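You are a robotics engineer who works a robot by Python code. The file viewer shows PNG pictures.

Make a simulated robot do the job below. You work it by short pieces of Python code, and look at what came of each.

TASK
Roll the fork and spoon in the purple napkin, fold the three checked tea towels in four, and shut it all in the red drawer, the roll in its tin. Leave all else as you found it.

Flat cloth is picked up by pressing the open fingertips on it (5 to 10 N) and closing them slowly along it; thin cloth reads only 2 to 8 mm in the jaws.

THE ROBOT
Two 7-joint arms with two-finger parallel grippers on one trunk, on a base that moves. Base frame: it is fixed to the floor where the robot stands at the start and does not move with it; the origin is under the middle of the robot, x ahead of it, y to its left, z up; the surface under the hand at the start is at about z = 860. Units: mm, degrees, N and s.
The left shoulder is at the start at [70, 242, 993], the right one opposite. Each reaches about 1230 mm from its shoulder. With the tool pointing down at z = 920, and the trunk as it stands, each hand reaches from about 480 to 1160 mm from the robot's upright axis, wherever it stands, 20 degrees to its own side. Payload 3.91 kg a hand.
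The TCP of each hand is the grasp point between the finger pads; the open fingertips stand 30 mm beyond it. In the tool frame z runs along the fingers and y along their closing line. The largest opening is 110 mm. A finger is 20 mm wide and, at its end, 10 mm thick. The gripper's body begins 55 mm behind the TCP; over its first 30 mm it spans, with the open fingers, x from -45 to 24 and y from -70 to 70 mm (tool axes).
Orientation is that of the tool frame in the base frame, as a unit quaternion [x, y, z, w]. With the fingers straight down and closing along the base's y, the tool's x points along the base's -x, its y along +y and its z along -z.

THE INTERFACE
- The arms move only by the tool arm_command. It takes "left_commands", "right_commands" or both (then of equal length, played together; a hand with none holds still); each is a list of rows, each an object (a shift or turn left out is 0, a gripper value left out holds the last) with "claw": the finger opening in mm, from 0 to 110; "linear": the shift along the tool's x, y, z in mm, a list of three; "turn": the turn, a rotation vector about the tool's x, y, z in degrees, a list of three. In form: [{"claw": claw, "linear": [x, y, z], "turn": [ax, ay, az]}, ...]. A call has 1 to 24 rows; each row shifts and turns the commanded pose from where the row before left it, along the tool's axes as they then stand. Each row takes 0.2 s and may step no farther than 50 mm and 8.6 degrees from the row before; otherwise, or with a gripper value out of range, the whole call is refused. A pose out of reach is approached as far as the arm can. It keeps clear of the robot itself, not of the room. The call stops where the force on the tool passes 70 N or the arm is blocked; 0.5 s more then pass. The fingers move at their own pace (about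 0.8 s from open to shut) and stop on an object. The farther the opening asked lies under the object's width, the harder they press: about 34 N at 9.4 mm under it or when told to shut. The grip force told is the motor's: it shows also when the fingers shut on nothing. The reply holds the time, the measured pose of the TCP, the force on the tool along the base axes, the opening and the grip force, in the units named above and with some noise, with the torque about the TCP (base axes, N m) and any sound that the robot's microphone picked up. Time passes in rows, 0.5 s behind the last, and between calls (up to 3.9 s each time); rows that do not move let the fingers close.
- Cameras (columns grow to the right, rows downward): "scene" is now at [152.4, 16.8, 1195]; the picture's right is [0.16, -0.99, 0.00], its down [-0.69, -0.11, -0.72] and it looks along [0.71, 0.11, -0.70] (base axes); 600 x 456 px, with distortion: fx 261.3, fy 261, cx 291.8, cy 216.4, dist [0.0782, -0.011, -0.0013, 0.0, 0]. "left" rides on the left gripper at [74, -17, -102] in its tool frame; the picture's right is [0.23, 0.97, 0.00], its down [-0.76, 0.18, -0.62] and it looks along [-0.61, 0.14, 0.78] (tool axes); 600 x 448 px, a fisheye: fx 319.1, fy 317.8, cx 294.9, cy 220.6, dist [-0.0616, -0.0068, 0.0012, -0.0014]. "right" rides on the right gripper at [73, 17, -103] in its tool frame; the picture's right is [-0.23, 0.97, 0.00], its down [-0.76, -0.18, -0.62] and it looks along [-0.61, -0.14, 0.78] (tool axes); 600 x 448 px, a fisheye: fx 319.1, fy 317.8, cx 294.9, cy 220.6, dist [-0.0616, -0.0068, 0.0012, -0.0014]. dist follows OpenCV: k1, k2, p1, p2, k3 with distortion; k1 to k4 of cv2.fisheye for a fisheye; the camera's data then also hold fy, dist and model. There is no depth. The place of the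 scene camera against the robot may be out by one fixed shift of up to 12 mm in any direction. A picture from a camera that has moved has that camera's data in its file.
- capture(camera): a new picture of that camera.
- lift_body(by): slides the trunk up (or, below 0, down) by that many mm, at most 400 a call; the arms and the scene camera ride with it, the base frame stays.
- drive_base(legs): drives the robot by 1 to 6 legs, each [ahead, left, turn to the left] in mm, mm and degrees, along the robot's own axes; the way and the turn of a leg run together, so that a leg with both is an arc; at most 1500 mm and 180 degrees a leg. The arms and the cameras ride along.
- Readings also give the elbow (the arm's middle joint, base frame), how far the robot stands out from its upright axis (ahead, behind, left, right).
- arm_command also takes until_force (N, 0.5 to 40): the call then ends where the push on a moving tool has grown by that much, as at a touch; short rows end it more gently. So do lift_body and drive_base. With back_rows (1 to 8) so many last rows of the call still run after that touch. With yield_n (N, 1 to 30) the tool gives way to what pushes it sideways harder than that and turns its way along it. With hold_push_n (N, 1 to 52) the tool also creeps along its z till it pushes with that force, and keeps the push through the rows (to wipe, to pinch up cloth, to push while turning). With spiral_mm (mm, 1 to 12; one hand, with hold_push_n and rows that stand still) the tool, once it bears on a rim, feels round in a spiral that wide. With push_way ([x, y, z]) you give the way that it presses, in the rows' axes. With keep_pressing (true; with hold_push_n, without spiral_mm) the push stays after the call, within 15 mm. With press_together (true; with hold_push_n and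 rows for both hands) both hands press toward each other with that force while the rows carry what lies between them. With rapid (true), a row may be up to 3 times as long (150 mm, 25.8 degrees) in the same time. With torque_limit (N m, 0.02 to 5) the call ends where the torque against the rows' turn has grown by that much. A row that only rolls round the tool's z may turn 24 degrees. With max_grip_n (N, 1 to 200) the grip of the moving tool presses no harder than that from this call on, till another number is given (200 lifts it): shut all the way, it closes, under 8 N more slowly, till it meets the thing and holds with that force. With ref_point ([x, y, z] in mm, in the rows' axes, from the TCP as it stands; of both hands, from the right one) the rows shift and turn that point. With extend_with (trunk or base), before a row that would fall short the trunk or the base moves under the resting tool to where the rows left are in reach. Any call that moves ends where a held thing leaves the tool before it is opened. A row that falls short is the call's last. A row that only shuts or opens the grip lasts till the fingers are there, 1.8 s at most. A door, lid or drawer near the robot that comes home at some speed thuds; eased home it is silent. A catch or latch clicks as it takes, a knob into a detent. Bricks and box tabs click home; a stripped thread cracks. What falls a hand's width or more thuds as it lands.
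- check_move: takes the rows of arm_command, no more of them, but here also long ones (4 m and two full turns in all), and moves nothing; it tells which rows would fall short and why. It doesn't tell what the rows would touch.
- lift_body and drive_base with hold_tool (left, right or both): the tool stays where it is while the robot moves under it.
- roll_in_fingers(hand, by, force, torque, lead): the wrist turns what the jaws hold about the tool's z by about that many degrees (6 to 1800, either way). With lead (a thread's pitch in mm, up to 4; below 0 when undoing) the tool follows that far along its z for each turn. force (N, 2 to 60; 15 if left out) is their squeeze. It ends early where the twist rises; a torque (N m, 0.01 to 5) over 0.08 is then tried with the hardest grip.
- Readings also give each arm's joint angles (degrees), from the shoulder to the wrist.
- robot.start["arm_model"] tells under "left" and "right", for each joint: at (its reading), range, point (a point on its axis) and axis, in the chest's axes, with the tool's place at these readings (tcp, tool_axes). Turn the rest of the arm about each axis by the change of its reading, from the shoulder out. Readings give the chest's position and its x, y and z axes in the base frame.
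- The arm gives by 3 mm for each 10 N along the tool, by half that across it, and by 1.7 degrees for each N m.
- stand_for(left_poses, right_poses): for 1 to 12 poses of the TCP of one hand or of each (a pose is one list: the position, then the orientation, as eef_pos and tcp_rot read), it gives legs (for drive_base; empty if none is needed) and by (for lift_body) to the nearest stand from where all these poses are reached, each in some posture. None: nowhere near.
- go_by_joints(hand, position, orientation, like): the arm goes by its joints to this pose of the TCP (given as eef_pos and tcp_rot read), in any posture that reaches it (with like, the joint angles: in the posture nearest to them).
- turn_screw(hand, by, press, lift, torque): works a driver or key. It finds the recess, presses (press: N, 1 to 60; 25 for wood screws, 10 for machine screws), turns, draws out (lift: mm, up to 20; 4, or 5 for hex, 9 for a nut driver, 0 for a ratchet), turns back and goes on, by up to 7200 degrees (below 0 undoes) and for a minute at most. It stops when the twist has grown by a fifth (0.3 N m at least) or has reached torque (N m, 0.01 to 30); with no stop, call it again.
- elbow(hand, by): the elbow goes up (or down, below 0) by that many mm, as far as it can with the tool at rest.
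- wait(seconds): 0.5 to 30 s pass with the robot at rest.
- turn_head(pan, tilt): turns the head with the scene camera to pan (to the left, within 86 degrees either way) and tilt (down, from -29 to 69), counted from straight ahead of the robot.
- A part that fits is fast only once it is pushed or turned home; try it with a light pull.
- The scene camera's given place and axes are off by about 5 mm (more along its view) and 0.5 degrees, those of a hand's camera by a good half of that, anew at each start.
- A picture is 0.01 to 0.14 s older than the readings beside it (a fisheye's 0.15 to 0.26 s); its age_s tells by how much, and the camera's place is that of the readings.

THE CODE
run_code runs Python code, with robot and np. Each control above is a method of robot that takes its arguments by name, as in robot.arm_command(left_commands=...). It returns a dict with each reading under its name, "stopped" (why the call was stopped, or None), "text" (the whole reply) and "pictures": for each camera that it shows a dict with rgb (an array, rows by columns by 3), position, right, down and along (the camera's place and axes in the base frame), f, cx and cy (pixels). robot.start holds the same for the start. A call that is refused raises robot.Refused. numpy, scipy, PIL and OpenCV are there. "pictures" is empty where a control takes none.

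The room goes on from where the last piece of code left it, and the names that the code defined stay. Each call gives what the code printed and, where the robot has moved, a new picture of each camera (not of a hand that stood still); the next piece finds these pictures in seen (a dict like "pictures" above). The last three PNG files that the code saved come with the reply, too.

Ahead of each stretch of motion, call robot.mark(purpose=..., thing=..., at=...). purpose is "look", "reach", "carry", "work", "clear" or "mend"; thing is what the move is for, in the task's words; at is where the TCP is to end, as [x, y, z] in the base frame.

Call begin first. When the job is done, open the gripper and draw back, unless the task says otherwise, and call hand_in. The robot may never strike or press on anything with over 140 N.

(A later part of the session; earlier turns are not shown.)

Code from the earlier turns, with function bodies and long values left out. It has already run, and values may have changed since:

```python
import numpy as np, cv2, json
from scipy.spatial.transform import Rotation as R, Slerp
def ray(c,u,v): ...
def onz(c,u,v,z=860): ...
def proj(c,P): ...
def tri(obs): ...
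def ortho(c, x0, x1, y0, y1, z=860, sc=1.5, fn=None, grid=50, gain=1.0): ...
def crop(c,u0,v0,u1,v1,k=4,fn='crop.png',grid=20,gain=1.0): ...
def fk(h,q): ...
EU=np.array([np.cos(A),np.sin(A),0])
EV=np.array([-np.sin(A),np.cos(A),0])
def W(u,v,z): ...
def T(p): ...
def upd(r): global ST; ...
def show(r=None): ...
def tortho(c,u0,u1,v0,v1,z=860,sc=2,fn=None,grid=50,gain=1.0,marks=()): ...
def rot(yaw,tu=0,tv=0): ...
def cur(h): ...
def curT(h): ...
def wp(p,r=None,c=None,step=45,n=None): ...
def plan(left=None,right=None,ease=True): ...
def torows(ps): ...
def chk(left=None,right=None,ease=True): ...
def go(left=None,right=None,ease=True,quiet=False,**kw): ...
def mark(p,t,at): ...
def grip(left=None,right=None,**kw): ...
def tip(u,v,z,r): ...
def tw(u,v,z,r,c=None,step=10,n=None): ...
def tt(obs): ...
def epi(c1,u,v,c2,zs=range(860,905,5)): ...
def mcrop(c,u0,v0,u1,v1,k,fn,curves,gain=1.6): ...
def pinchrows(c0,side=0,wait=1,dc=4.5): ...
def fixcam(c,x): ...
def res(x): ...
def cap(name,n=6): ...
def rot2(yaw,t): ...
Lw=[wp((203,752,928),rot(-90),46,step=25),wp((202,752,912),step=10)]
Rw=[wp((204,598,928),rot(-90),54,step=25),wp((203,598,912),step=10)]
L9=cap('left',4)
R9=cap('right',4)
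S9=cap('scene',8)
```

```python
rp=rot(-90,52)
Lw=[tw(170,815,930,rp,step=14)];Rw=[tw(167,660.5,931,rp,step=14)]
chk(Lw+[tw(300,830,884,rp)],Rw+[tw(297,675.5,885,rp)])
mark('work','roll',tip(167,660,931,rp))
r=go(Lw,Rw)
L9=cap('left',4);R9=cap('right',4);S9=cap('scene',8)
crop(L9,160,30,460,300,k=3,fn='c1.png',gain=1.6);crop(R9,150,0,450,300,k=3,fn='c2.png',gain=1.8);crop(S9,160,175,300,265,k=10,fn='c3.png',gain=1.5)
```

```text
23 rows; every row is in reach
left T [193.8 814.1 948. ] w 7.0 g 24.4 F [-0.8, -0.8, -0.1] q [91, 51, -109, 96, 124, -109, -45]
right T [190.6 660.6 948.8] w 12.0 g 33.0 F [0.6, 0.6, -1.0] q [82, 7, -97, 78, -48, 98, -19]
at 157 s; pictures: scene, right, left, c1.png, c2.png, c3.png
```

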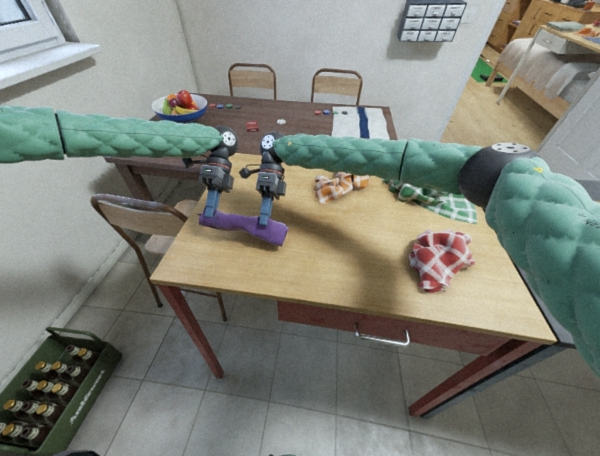

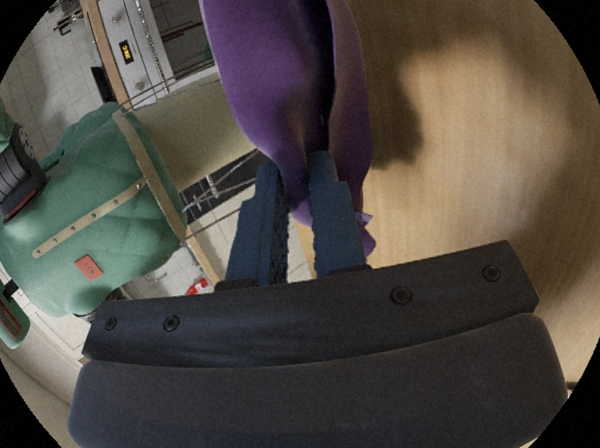

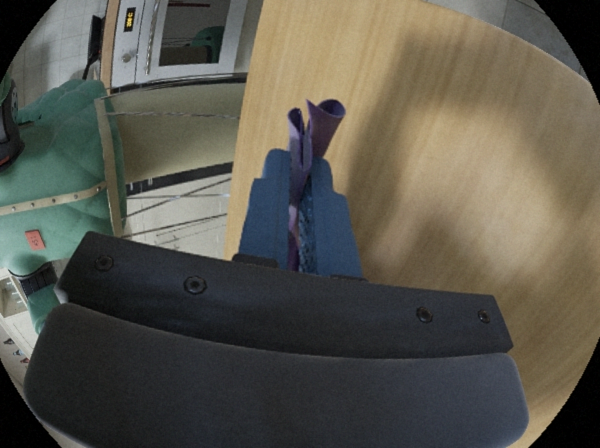

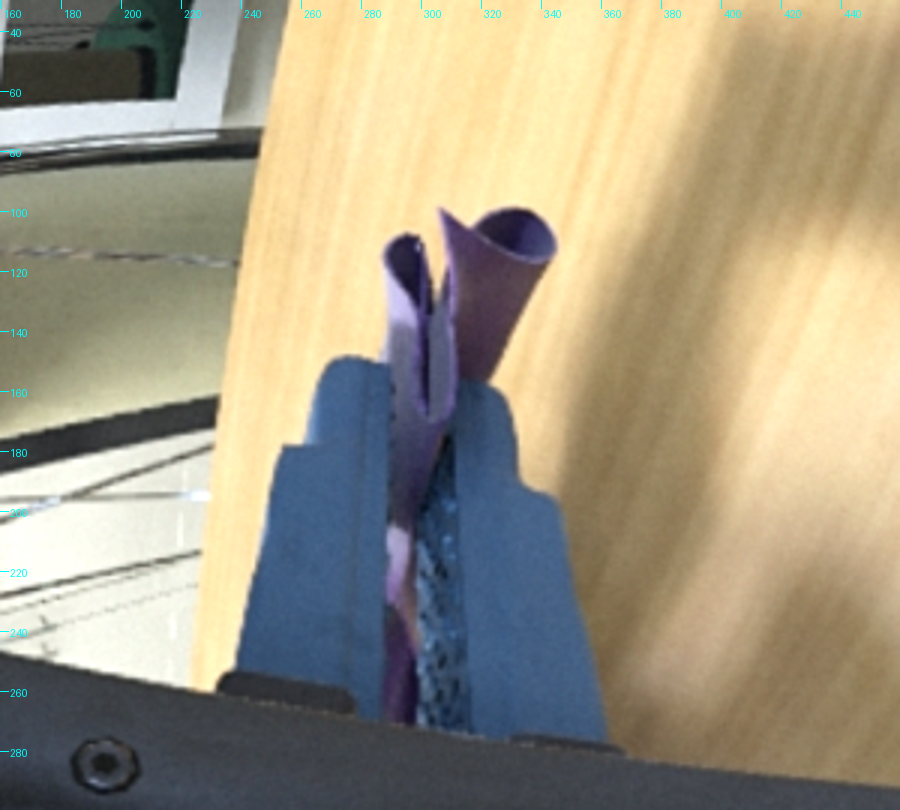

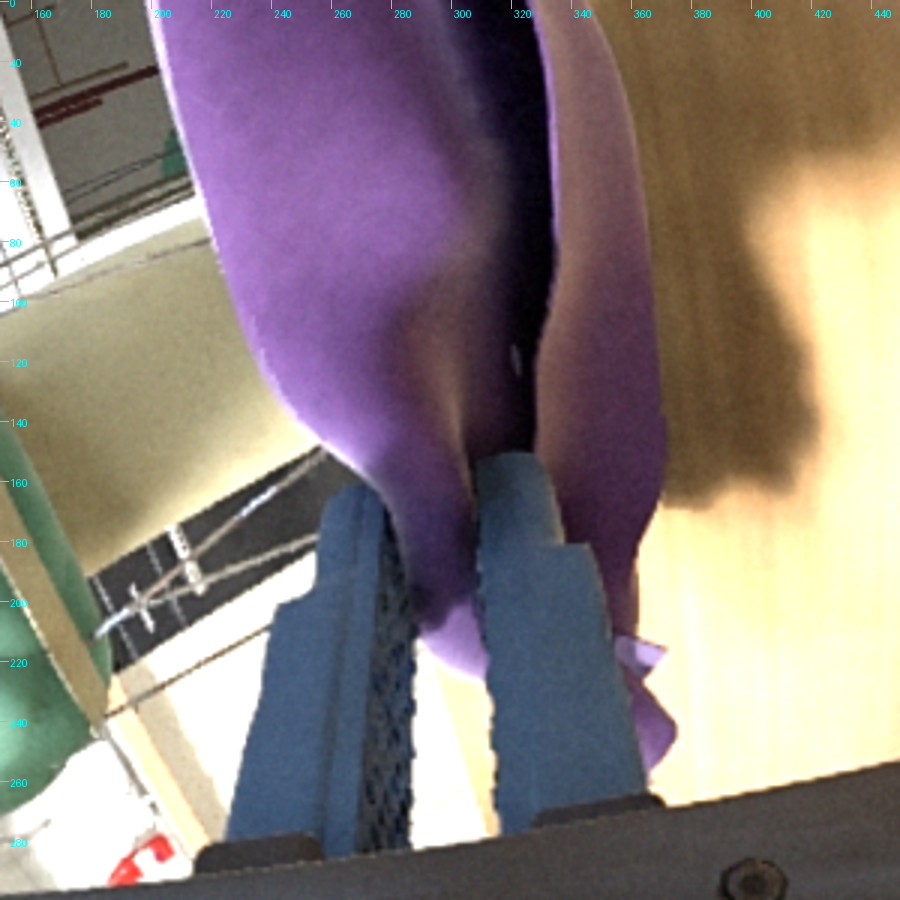

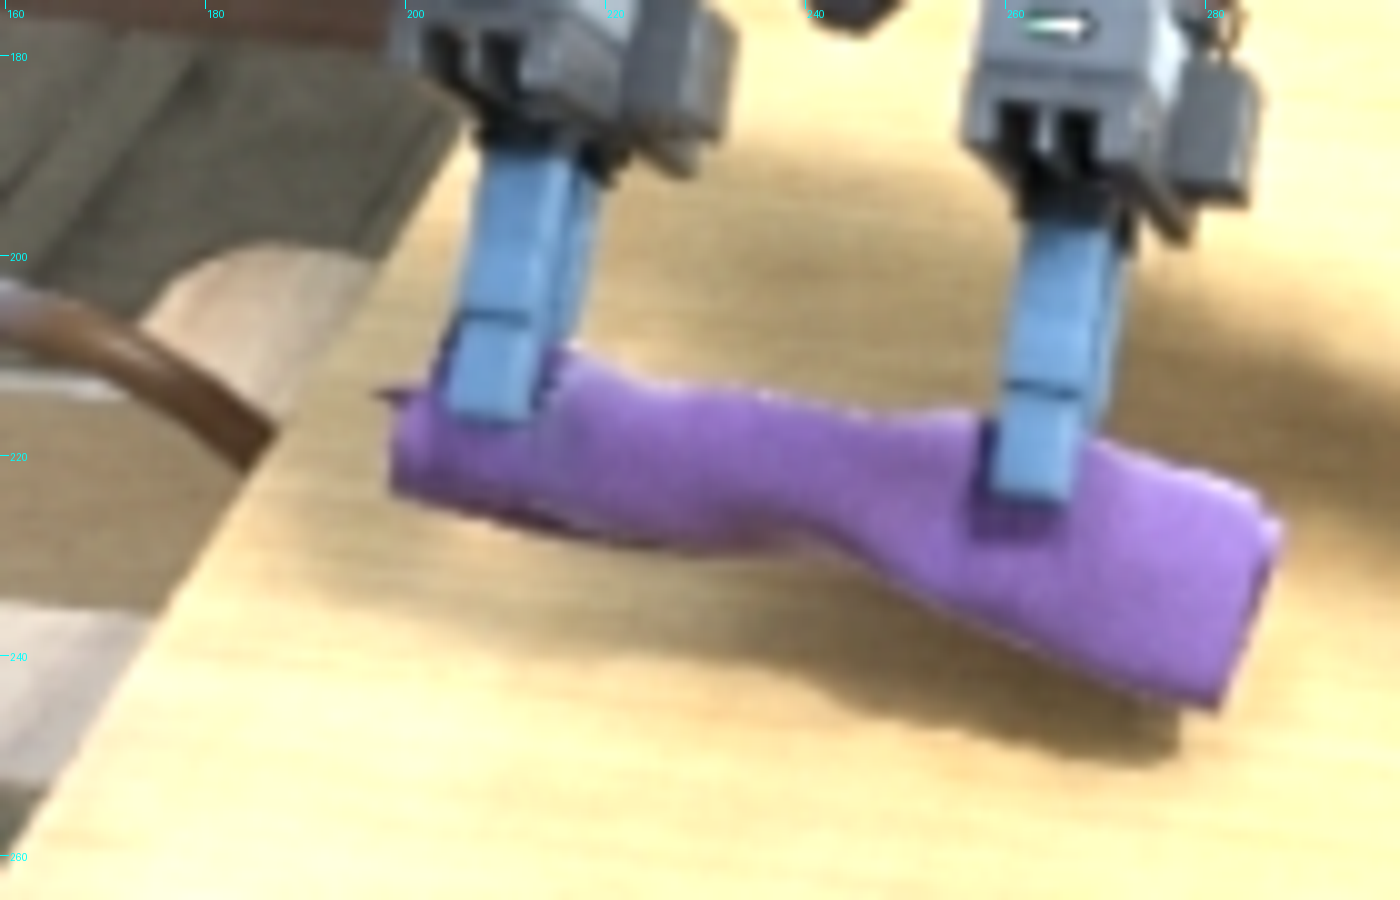

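```python
mark('work','roll',tip(297,672,887,rp))
Lw=[tw(180,818,900,rp,step=12),tw(205,820,889,rp,step=10),tw(300,826,886,rp,step=14)]
Rw=[tw(177,664.5,901,rp,step=12),tw(202,666.5,890,rp,step=10),tw(297,672.5,887,rp,step=14)]
r=go(Lw,Rw)
L9=cap('left',4);R9=cap('right',4);S9=cap('scene',8)
crop(L9,160,30,460,300,k=3,fn='c1.png',gain=1.6);crop(R9,150,0,450,300,k=3,fn='c2.png',gain=1.8);crop(S9,180,160,320,250,k=10,fn='c3.png',gain=1.5)
```

```text
left T [323.8 827.7 904.8] w 6.8 g 23.4 F [-0.3, 0.1, -0.5] q [90, 39, -114, 72, 123, -112, -59]
right T [321.1 672.8 905.7] w 12.0 g 33.7 F [0.1, 0.4, 0.6] q [80, -4, -98, 48, -51, 109, -35]
at 160 s; pictures: scene, right, left, c1.png, c2.png, c3.png
```

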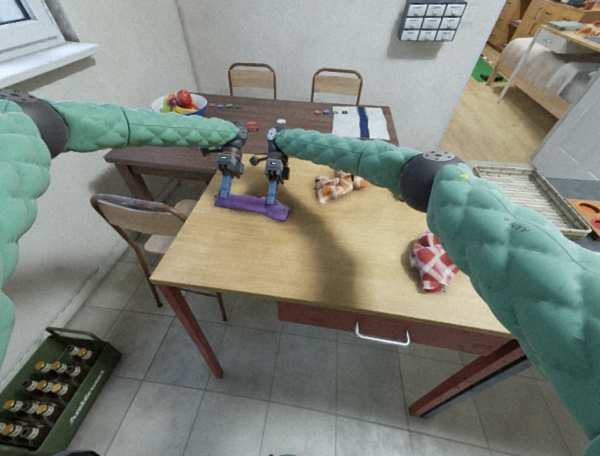

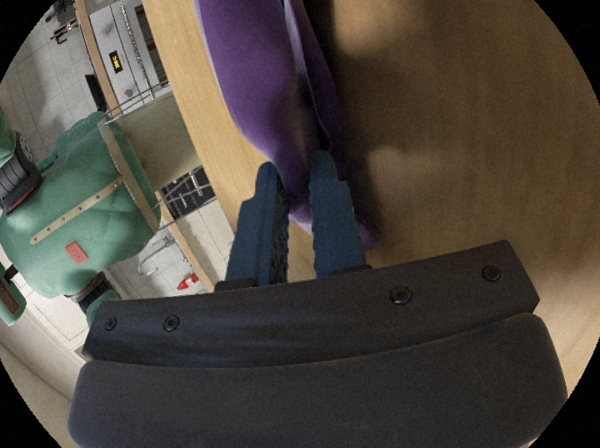

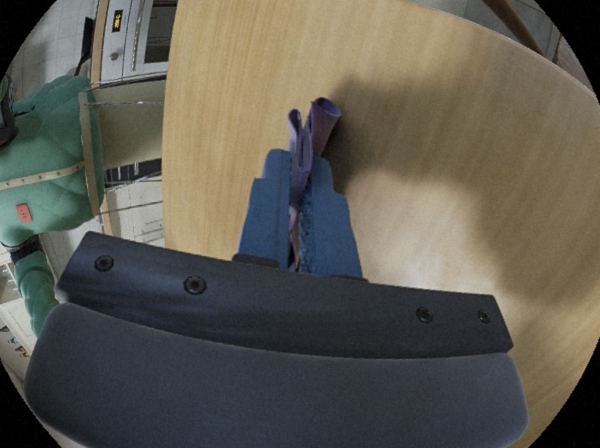

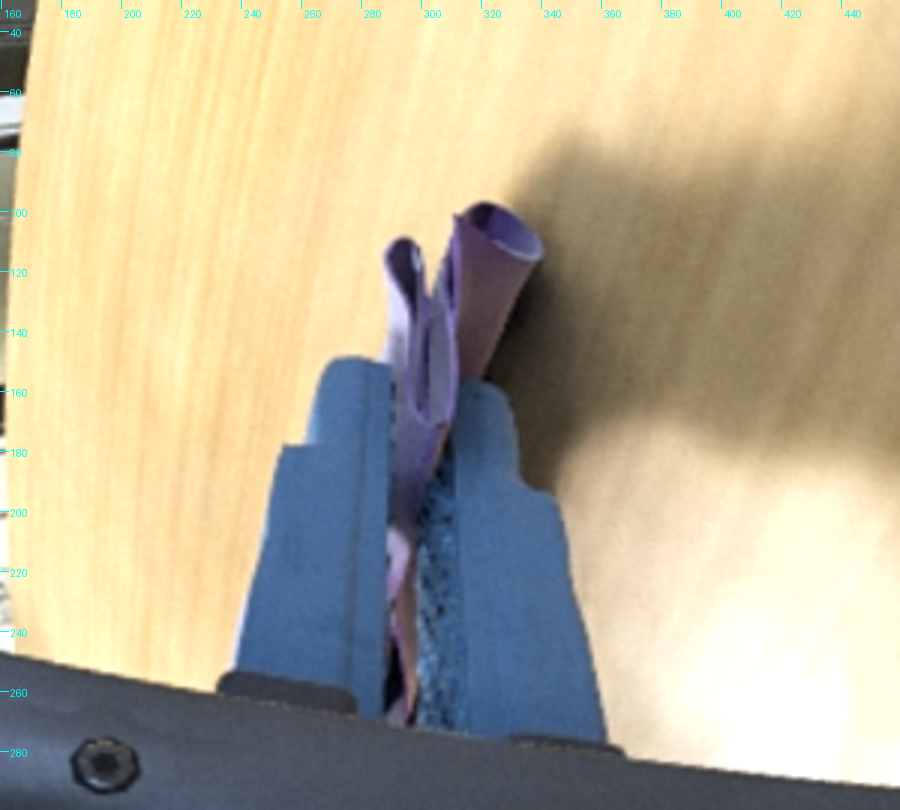

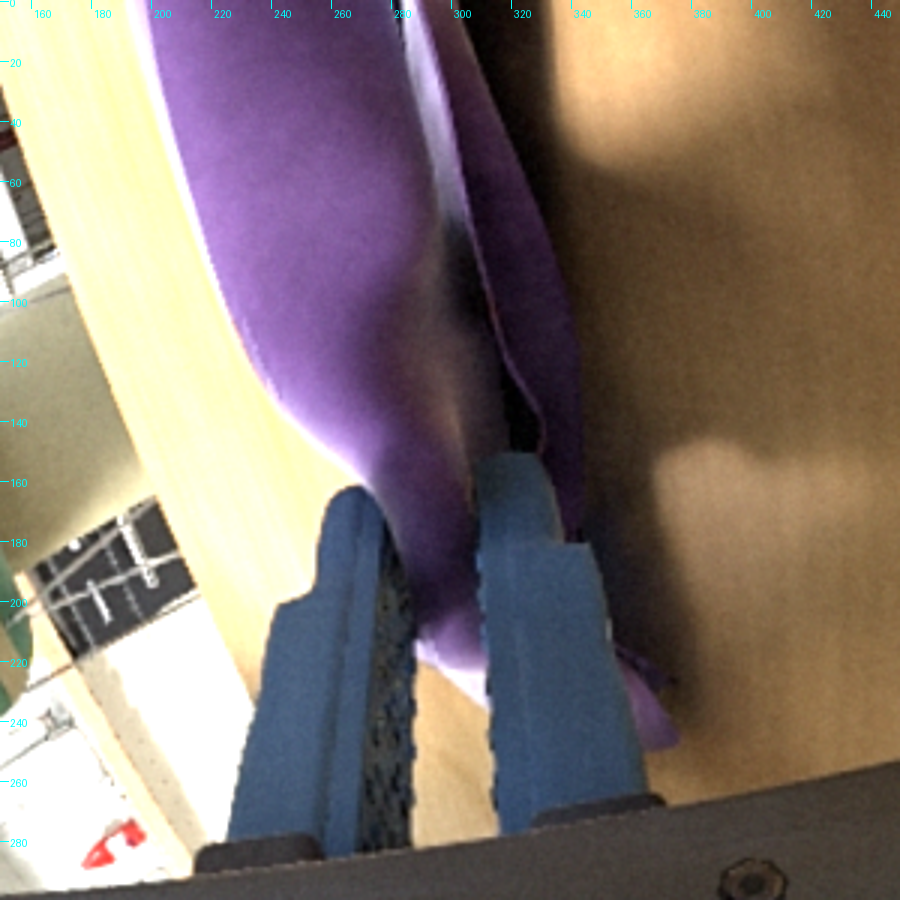

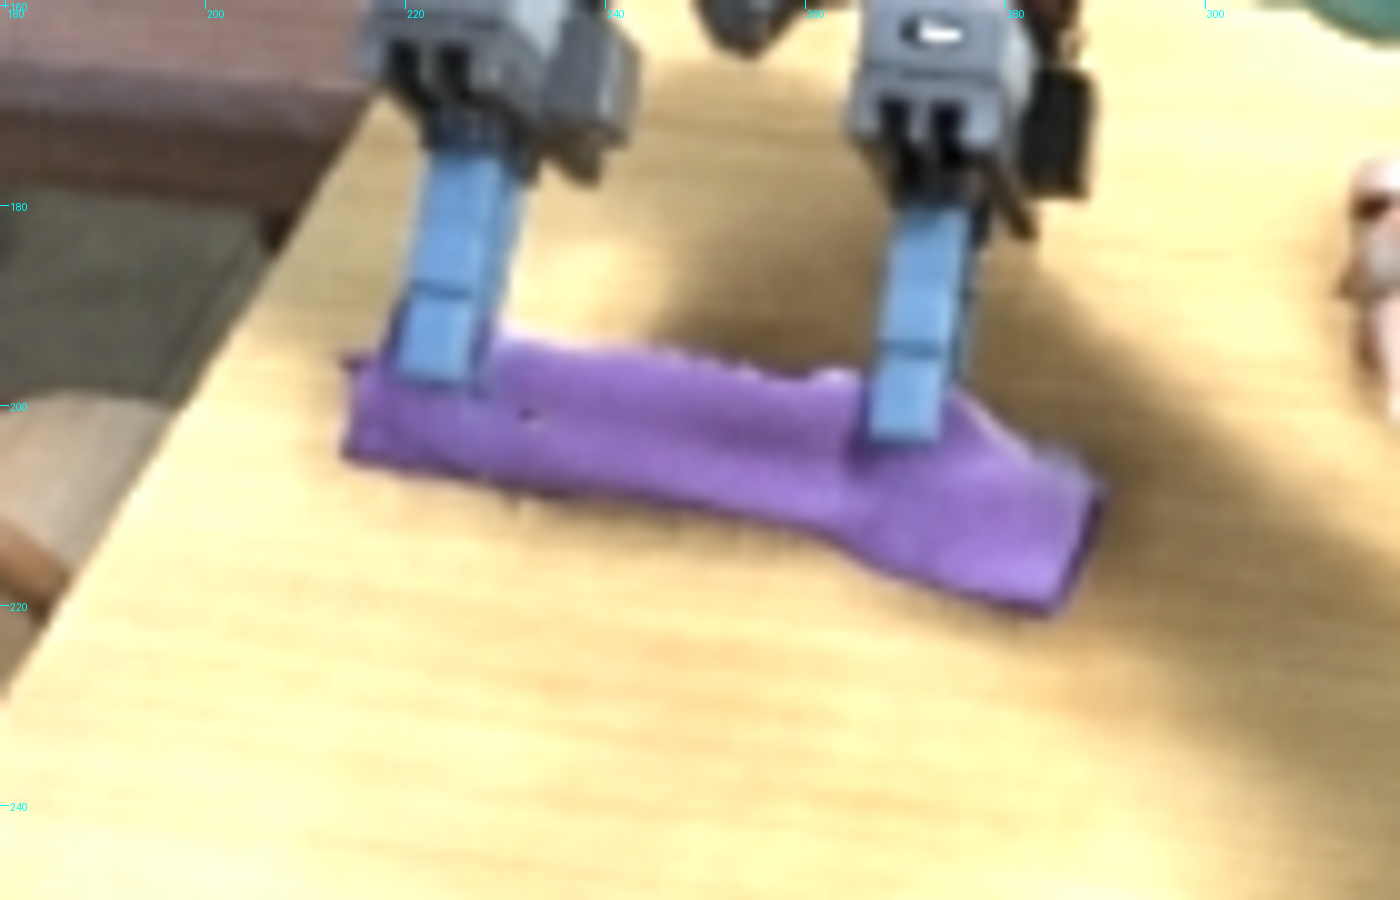

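```python
r8=rot(-90,8)
mark('mend','roll',tip(283,826,905,r8))
r=go([tw(295,827,890,rot(-90,30),step=8),tw(283,826,888,r8,step=8)],[tw(292,672.5,892,rot(-90,30),step=8),tw(280,672.5,891,r8,step=8)])
r=go(left=[tw(286,826,888,r8,24,n=2),tw(287,826,912,r8,30,step=8)],ease=False)
L9=cap('left',4);R9=cap('right',4);S9=cap('scene',8)
crop(L9,160,30,460,300,k=3,fn='c1.png',gain=1.6);crop(R9,150,0,450,300,k=3,fn='c2.png',gain=1.8);crop(S9,180,160,320,250,k=10,fn='c3.png',gain=1.5)
```

```text
left T [287.  825.7 917.8] w 7.0 g 24.5 F [-1.6, -0.8, 1.0] q [97, 54, -113, 102, 96, -78, -45]
right T [283.8 672.6 922. ] w 12.2 g 33.7 F [0.0, 0.4, 4.6] q [92, 6, -106, 83, -79, 76, -16]
left T [291.5 825.9 941.7] w 29.8 g 0.1 F [0.3, 0.1, -0.3] q [98, 55, -112, 102, 97, -80, -45]
right T [283.6 672.1 921.6] w 12.2 g 34.5 F [-0.6, -0.2, 3.1] q [92, 6, -106, 83, -79, 76, -16]
at 164 s; pictures: scene, right, left, c1.png, c2.png, c3.png
```

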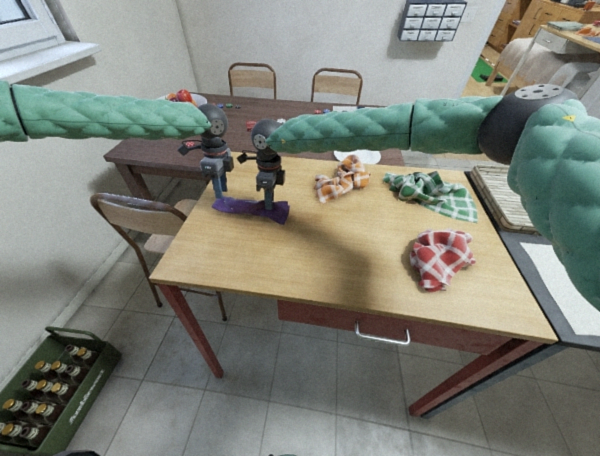

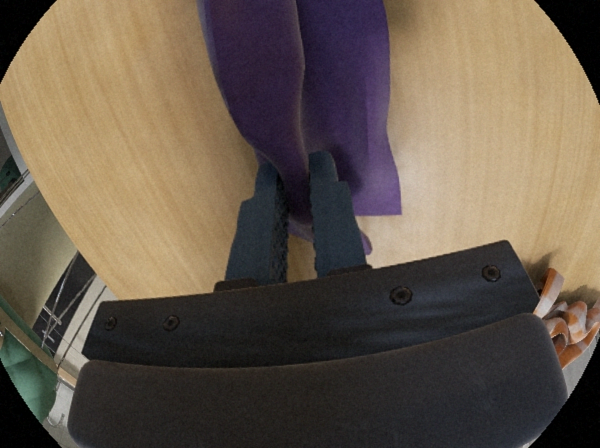

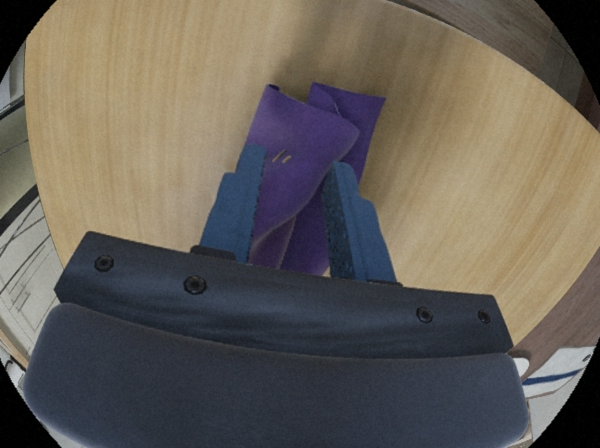

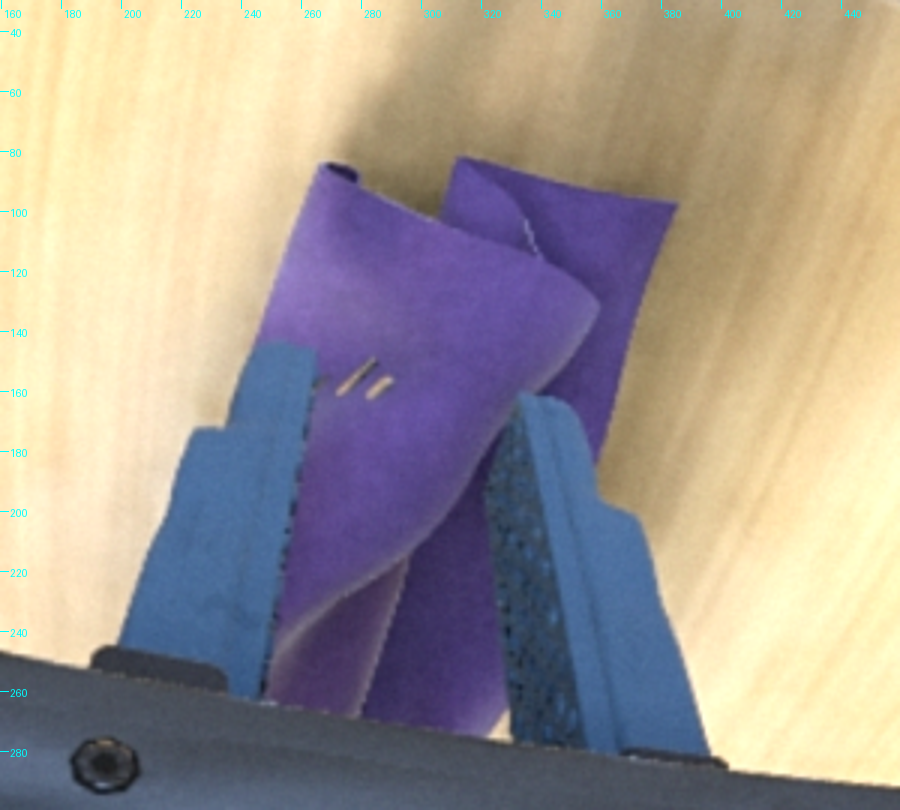

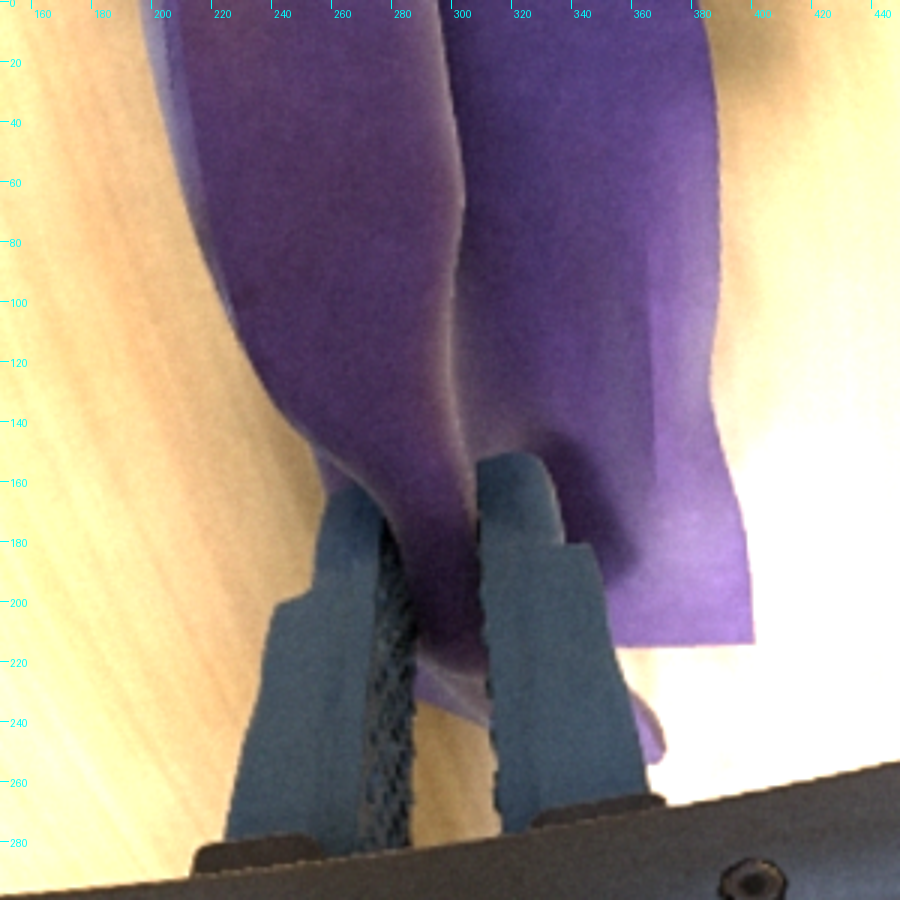

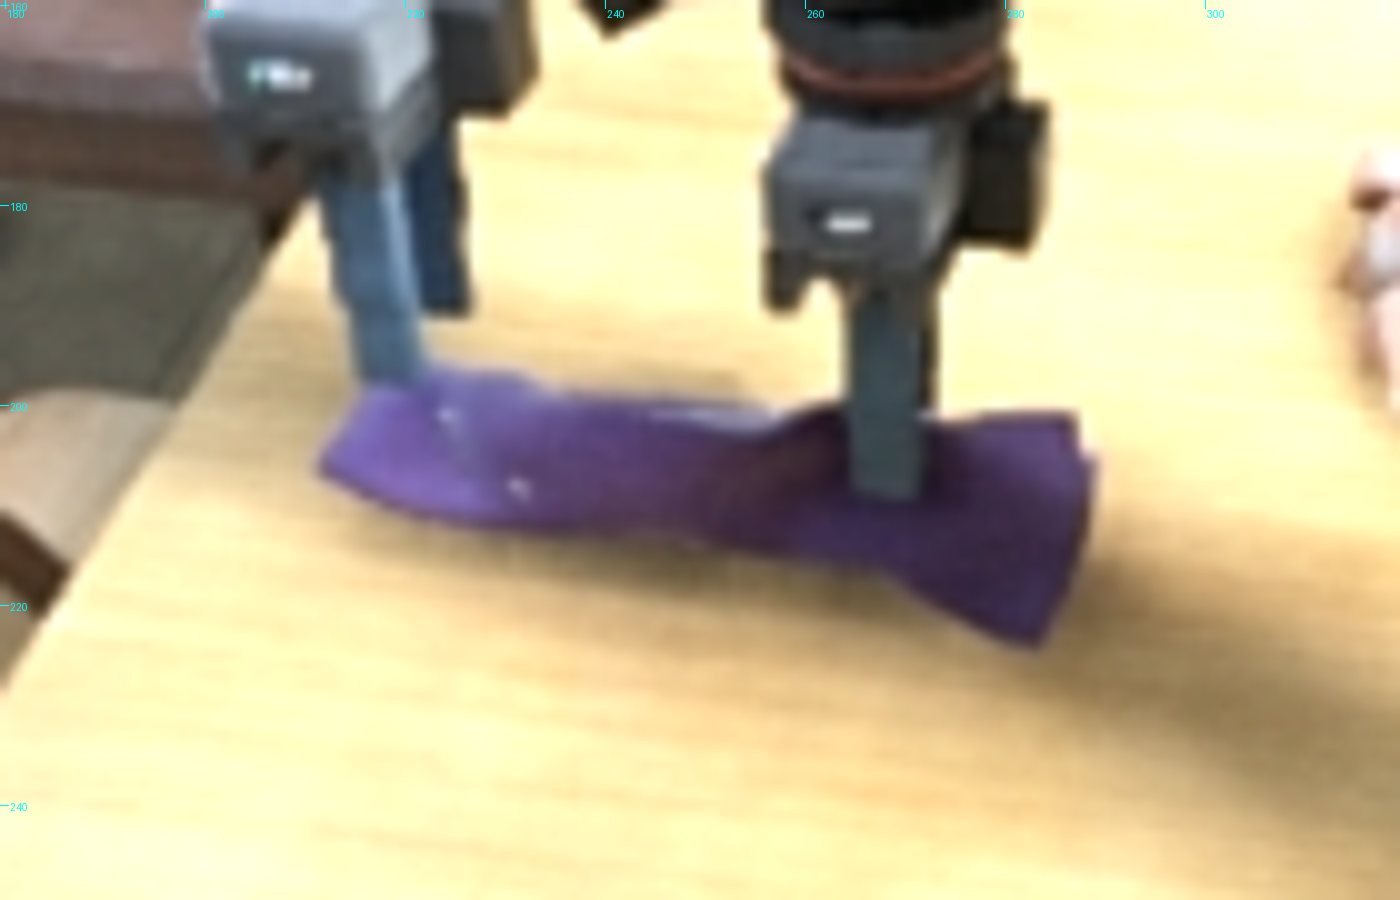

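```python
print('tine',tt([(L9,285,151),(S9,224.3,201)]),'near corner',tt([(L9,266,85),(S9,211.5,206.3)]),'far corner',tt([(L9,359,130),(S9,222,196.5)]))
tortho(L9,230,360,720,890,z=875,fn='o2.png',sc=6,grid=10,gain=1.6)
print(T(L9['position']))
```

```text
tine (array([280.2, 821.4, 886.5]), array([2., 2.])) near corner (array([259.6, 855.7, 878.1]), array([0., 0.])) far corner (array([315.8, 842.8, 873.5]), array([0.1, 0.1]))
[ 288.74997242  898.70855867 1045.8       ]
at 164 s; pictures: o2.png
```

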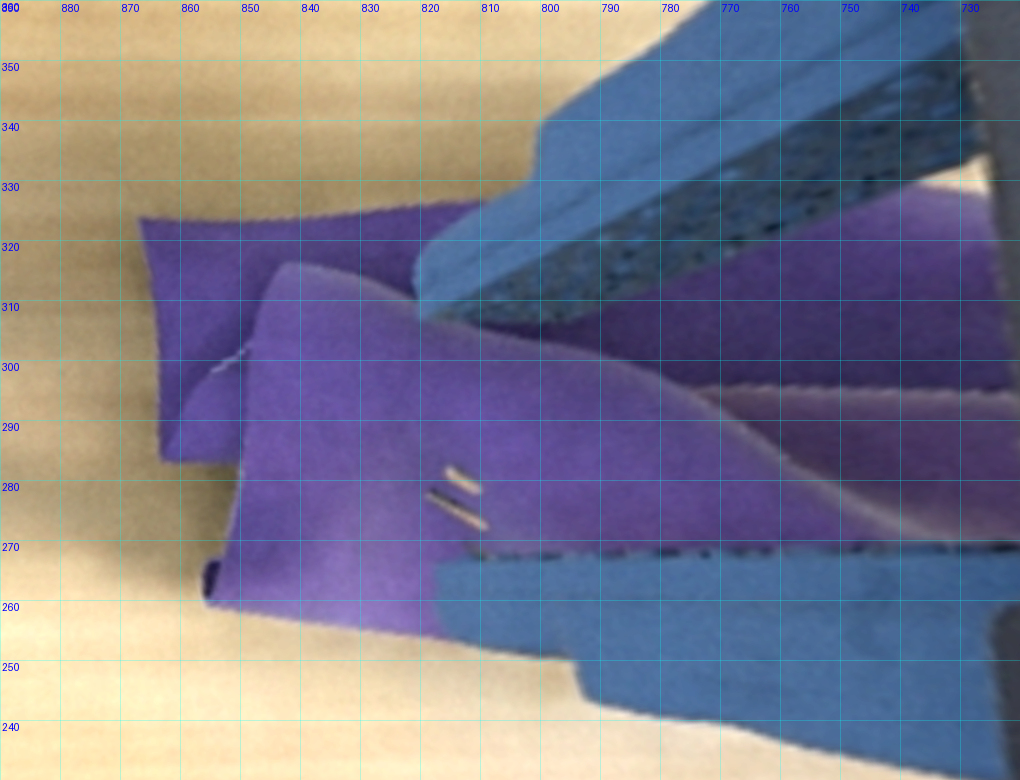

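```python
rL=rot(-90,4,18)
mark('mend','roll',tip(277,797,870,rL))
r=go(left=[tw(279,806,905,rL,64,step=10),tw(277,797,870,rL,step=8)],quiet=True)
r=go(left=[tw(277,797,870,rL,44,n=2),tw(277,797,870,rL,24,n=2),tw(277,797,870,rL,0,n=1)],ease=False)
L9=cap('left',4);S9=cap('scene',8)
crop(L9,160,30,460,300,k=3,fn='c1.png',gain=1.6);crop(S9,180,160,320,250,k=10,fn='c3.png',gain=1.5)
```

```text
left T [277.4 805.7 898.5] w 14.6 g 31.6 F [-5.5, -0.7, 1.6] q [91, 59, -108, 103, 104, -65, -54]
right T [284.9 672.3 921.9] w 12.0 g 33.5 F [4.8, 1.0, 2.9] q [92, 6, -106, 83, -78, 76, -16]
at 169 s; pictures: scene, left, c1.png, c3.png
```

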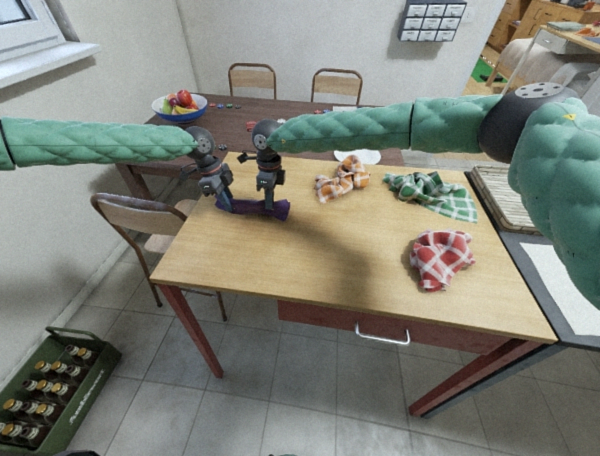

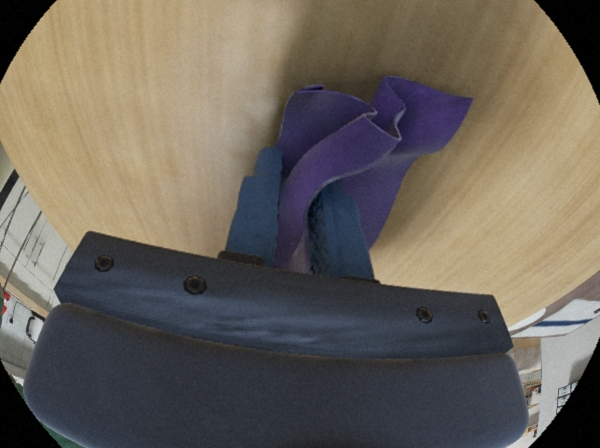

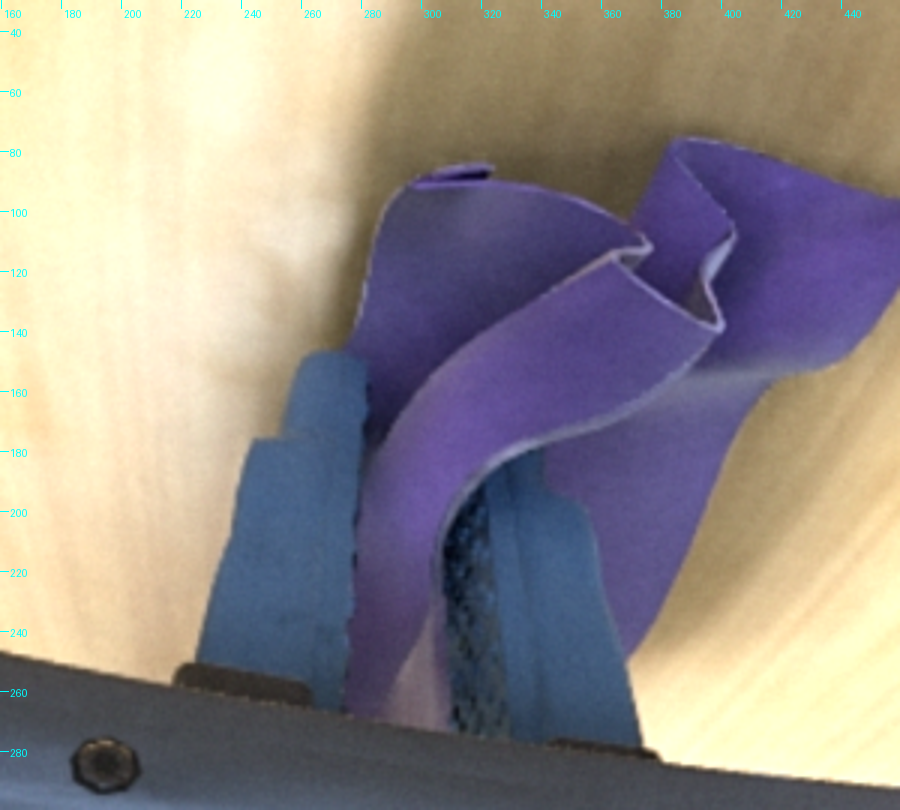

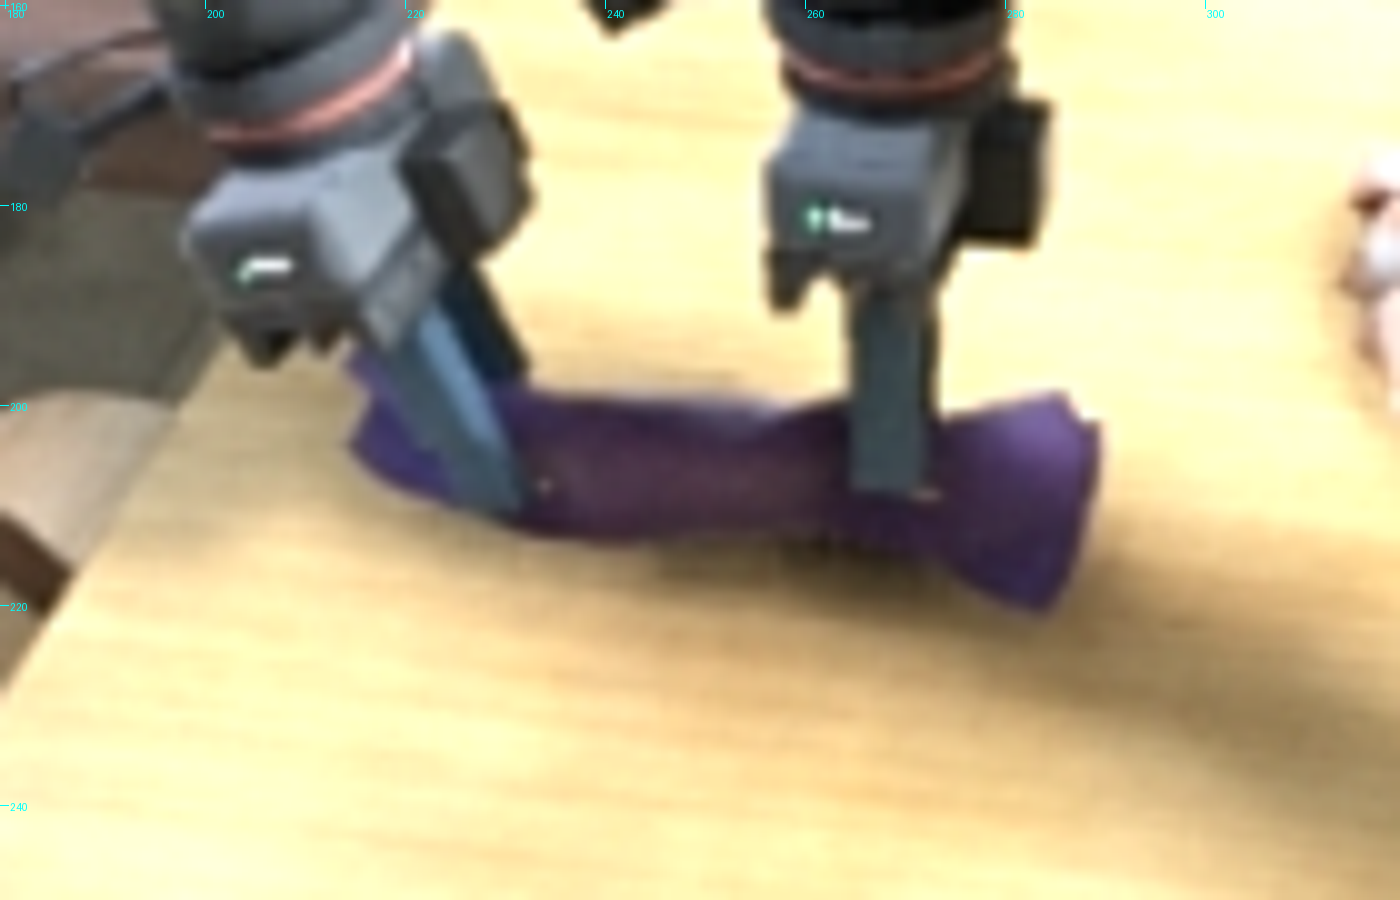

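```python
print(curT('left'), curT('right'))
Sx=cap('scene',3); Lx=cap('left',2); Rx=cap('right',2)
from PIL import Image
Image.fromarray(np.asarray(Sx['rgb']).astype(np.uint8)).resize((1200,912),Image.LANCZOS).save('s.png')
Image.fromarray(np.asarray(Lx['rgb']).astype(np.uint8)).resize((1200,896),Image.LANCZOS).save('l.png')
Image.fromarray(np.asarray(Rx['rgb']).astype(np.uint8)).resize((1200,896),Image.LANCZOS).save('r.png')
```

```text
[277.42101122 805.73918394 898.5       ] [284.9477122 672.2947057 921.9      ]
at 169 s; pictures: s.png, l.png, r.png
```

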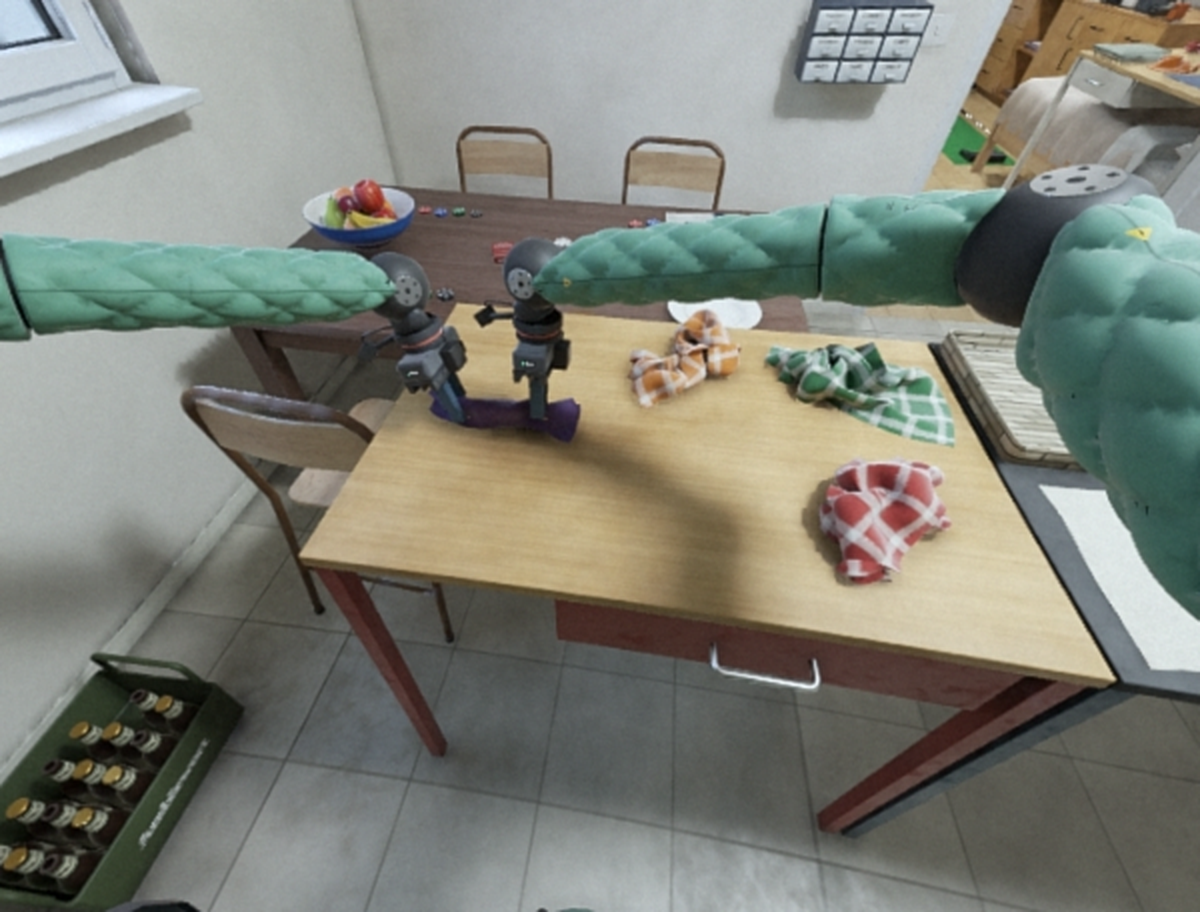

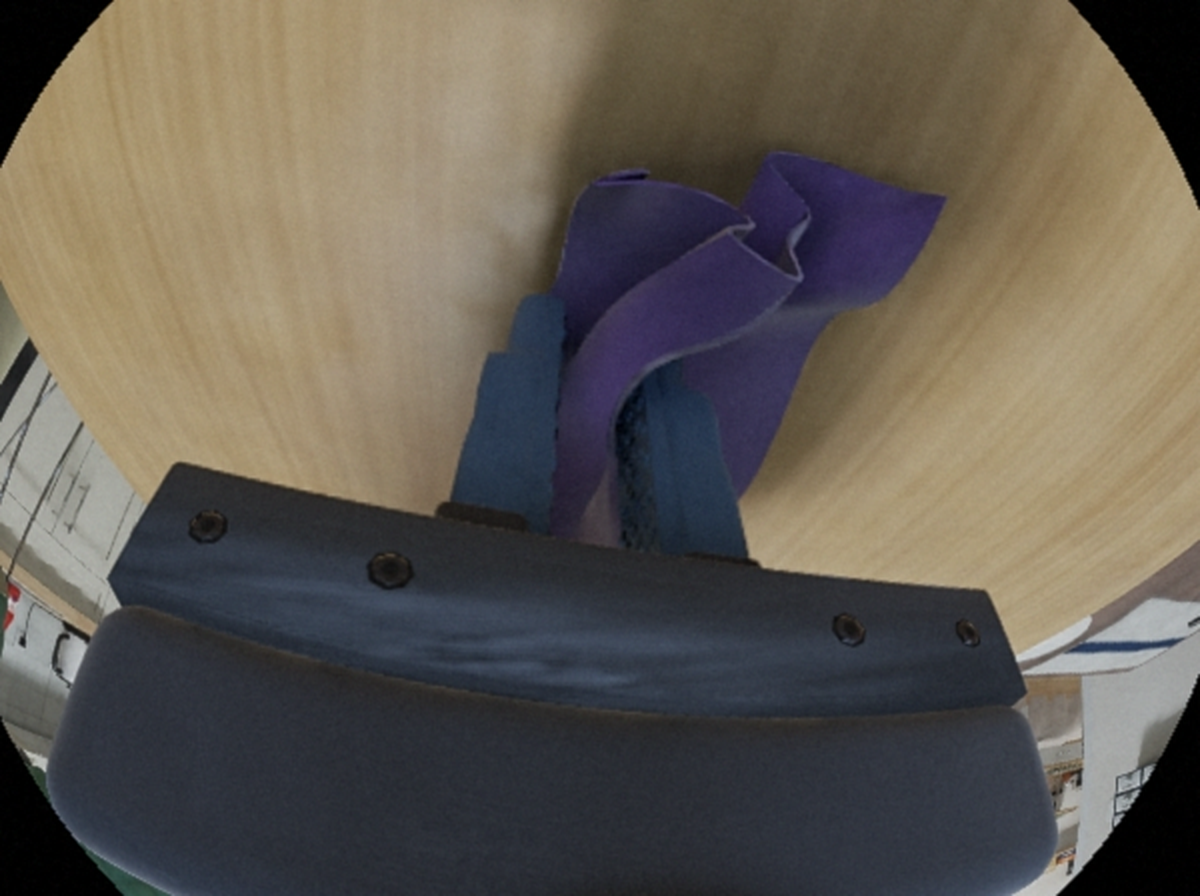

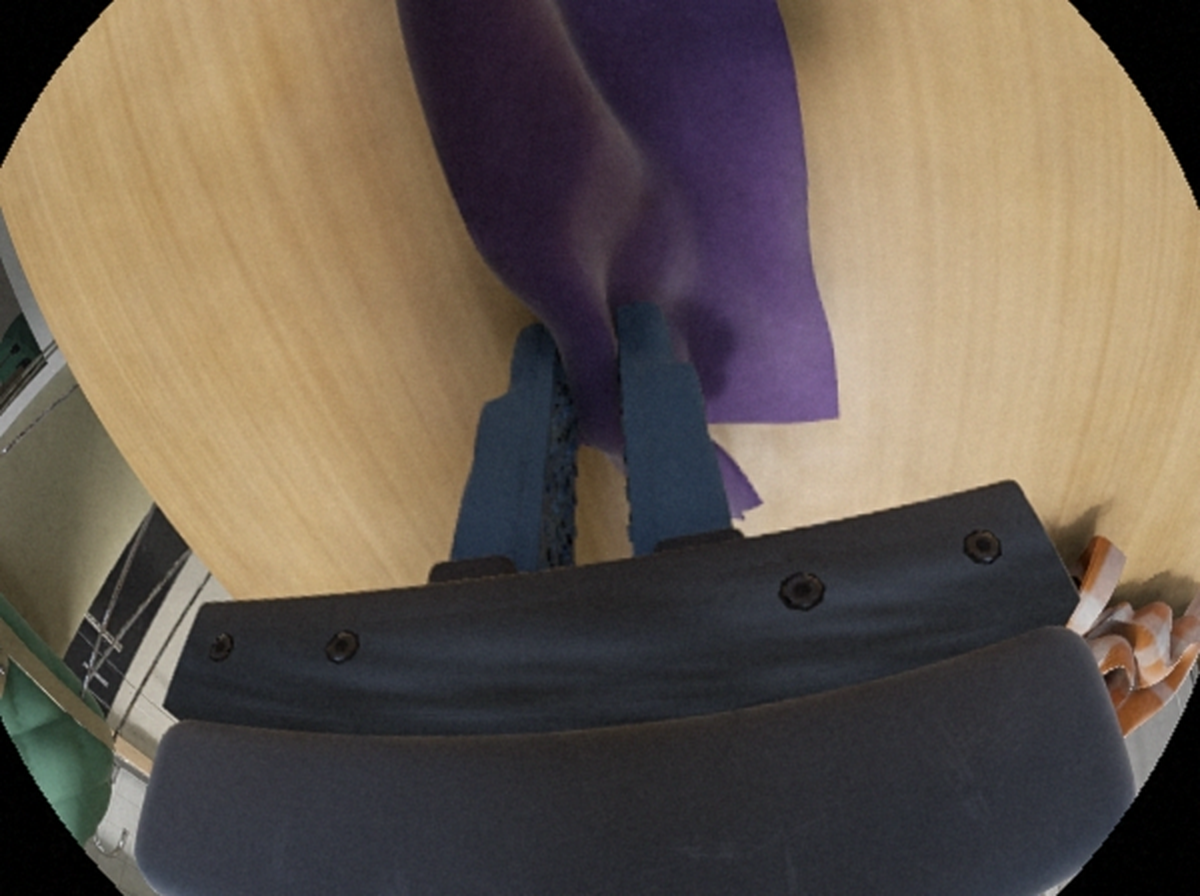

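```python
pL0,rL0=cur('left');pR0,rR0=cur('right')
P0=W(277,740,860)
def rig(p,r,u,dz,th,dv=0,du=0):
    Q=R.from_rotvec(EV*np.radians(th))
    return T(W(u,740+dv,860+dz)+Q.apply(p-P0+EU*du)),Q*r
keys=[(285,28,0,0,12),(330,52,-6,3,22),(450,55,-24,12,35),(490,36,-34,15,22),(525,17,-44,15,16),(556,9,-50,15,12)]
Lw=[];Rw=[]
for u,dz,th,dv,st in keys:
    p,r=rig(pL0,rL0,u,dz,th,dv,-1);Lw.append(wp(p,r,None,st))
    p2,r2=rig(pR0,rR0,u,dz,th,dv,1);Rw.append(wp(p2,r2,None,st))
    print(np.round(p),np.round(p2),'tips',T(W(*p)+30*r.apply([0,0,1.])).round(),T(W(*p2)+30*r2.apply([0,0,1.])).round())
# lowest points of left finger and body at the end
for nm,(pp,rr,w) in dict(L=(p,r,14.6),R=(p2,r2,12)).items():
    pts=[[x,y,30] for x in(-10,10) for y in(-w/2-10,w/2+10)]+[[x,y,-55] for x in(-45,24) for y in(-70,70)]+[[74,-17,-102],[100,-45,-102],[100,45,-102]]
    print(nm,[round(float((W(*pp)+rr.apply(q))[2])) for q in pts])
chk(Lw,Rw)
```

```text
[284. 806. 926.] [294. 672. 950.] tips [282. 797. 898.] [290. 672. 920.]
[325. 809. 950.] [332. 675. 974.] tips [326. 800. 922.] [331. 675. 945.]
[434. 818. 950.] [433. 684. 975.] tips [443. 809. 923.] [441. 684. 946.]
[468. 821. 928.] [463. 687. 952.] tips [482. 812. 903.] [476. 687. 925.]
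[498. 821. 904.] [488. 687. 928.] tips [516. 812. 882.] [506. 687. 904.]
[526. 821. 893.] [514. 687. 916.] tips [546. 812. 873.] [534. 687. 893.]
L [862, 887, 859, 884, 888, 989, 876, 976, 936, 912, 976]
R [883, 904, 883, 904, 909, 1003, 910, 1004, 980, 962, 1022]
20 rows; every row is in reach
at 169 s; pictures: scene
```

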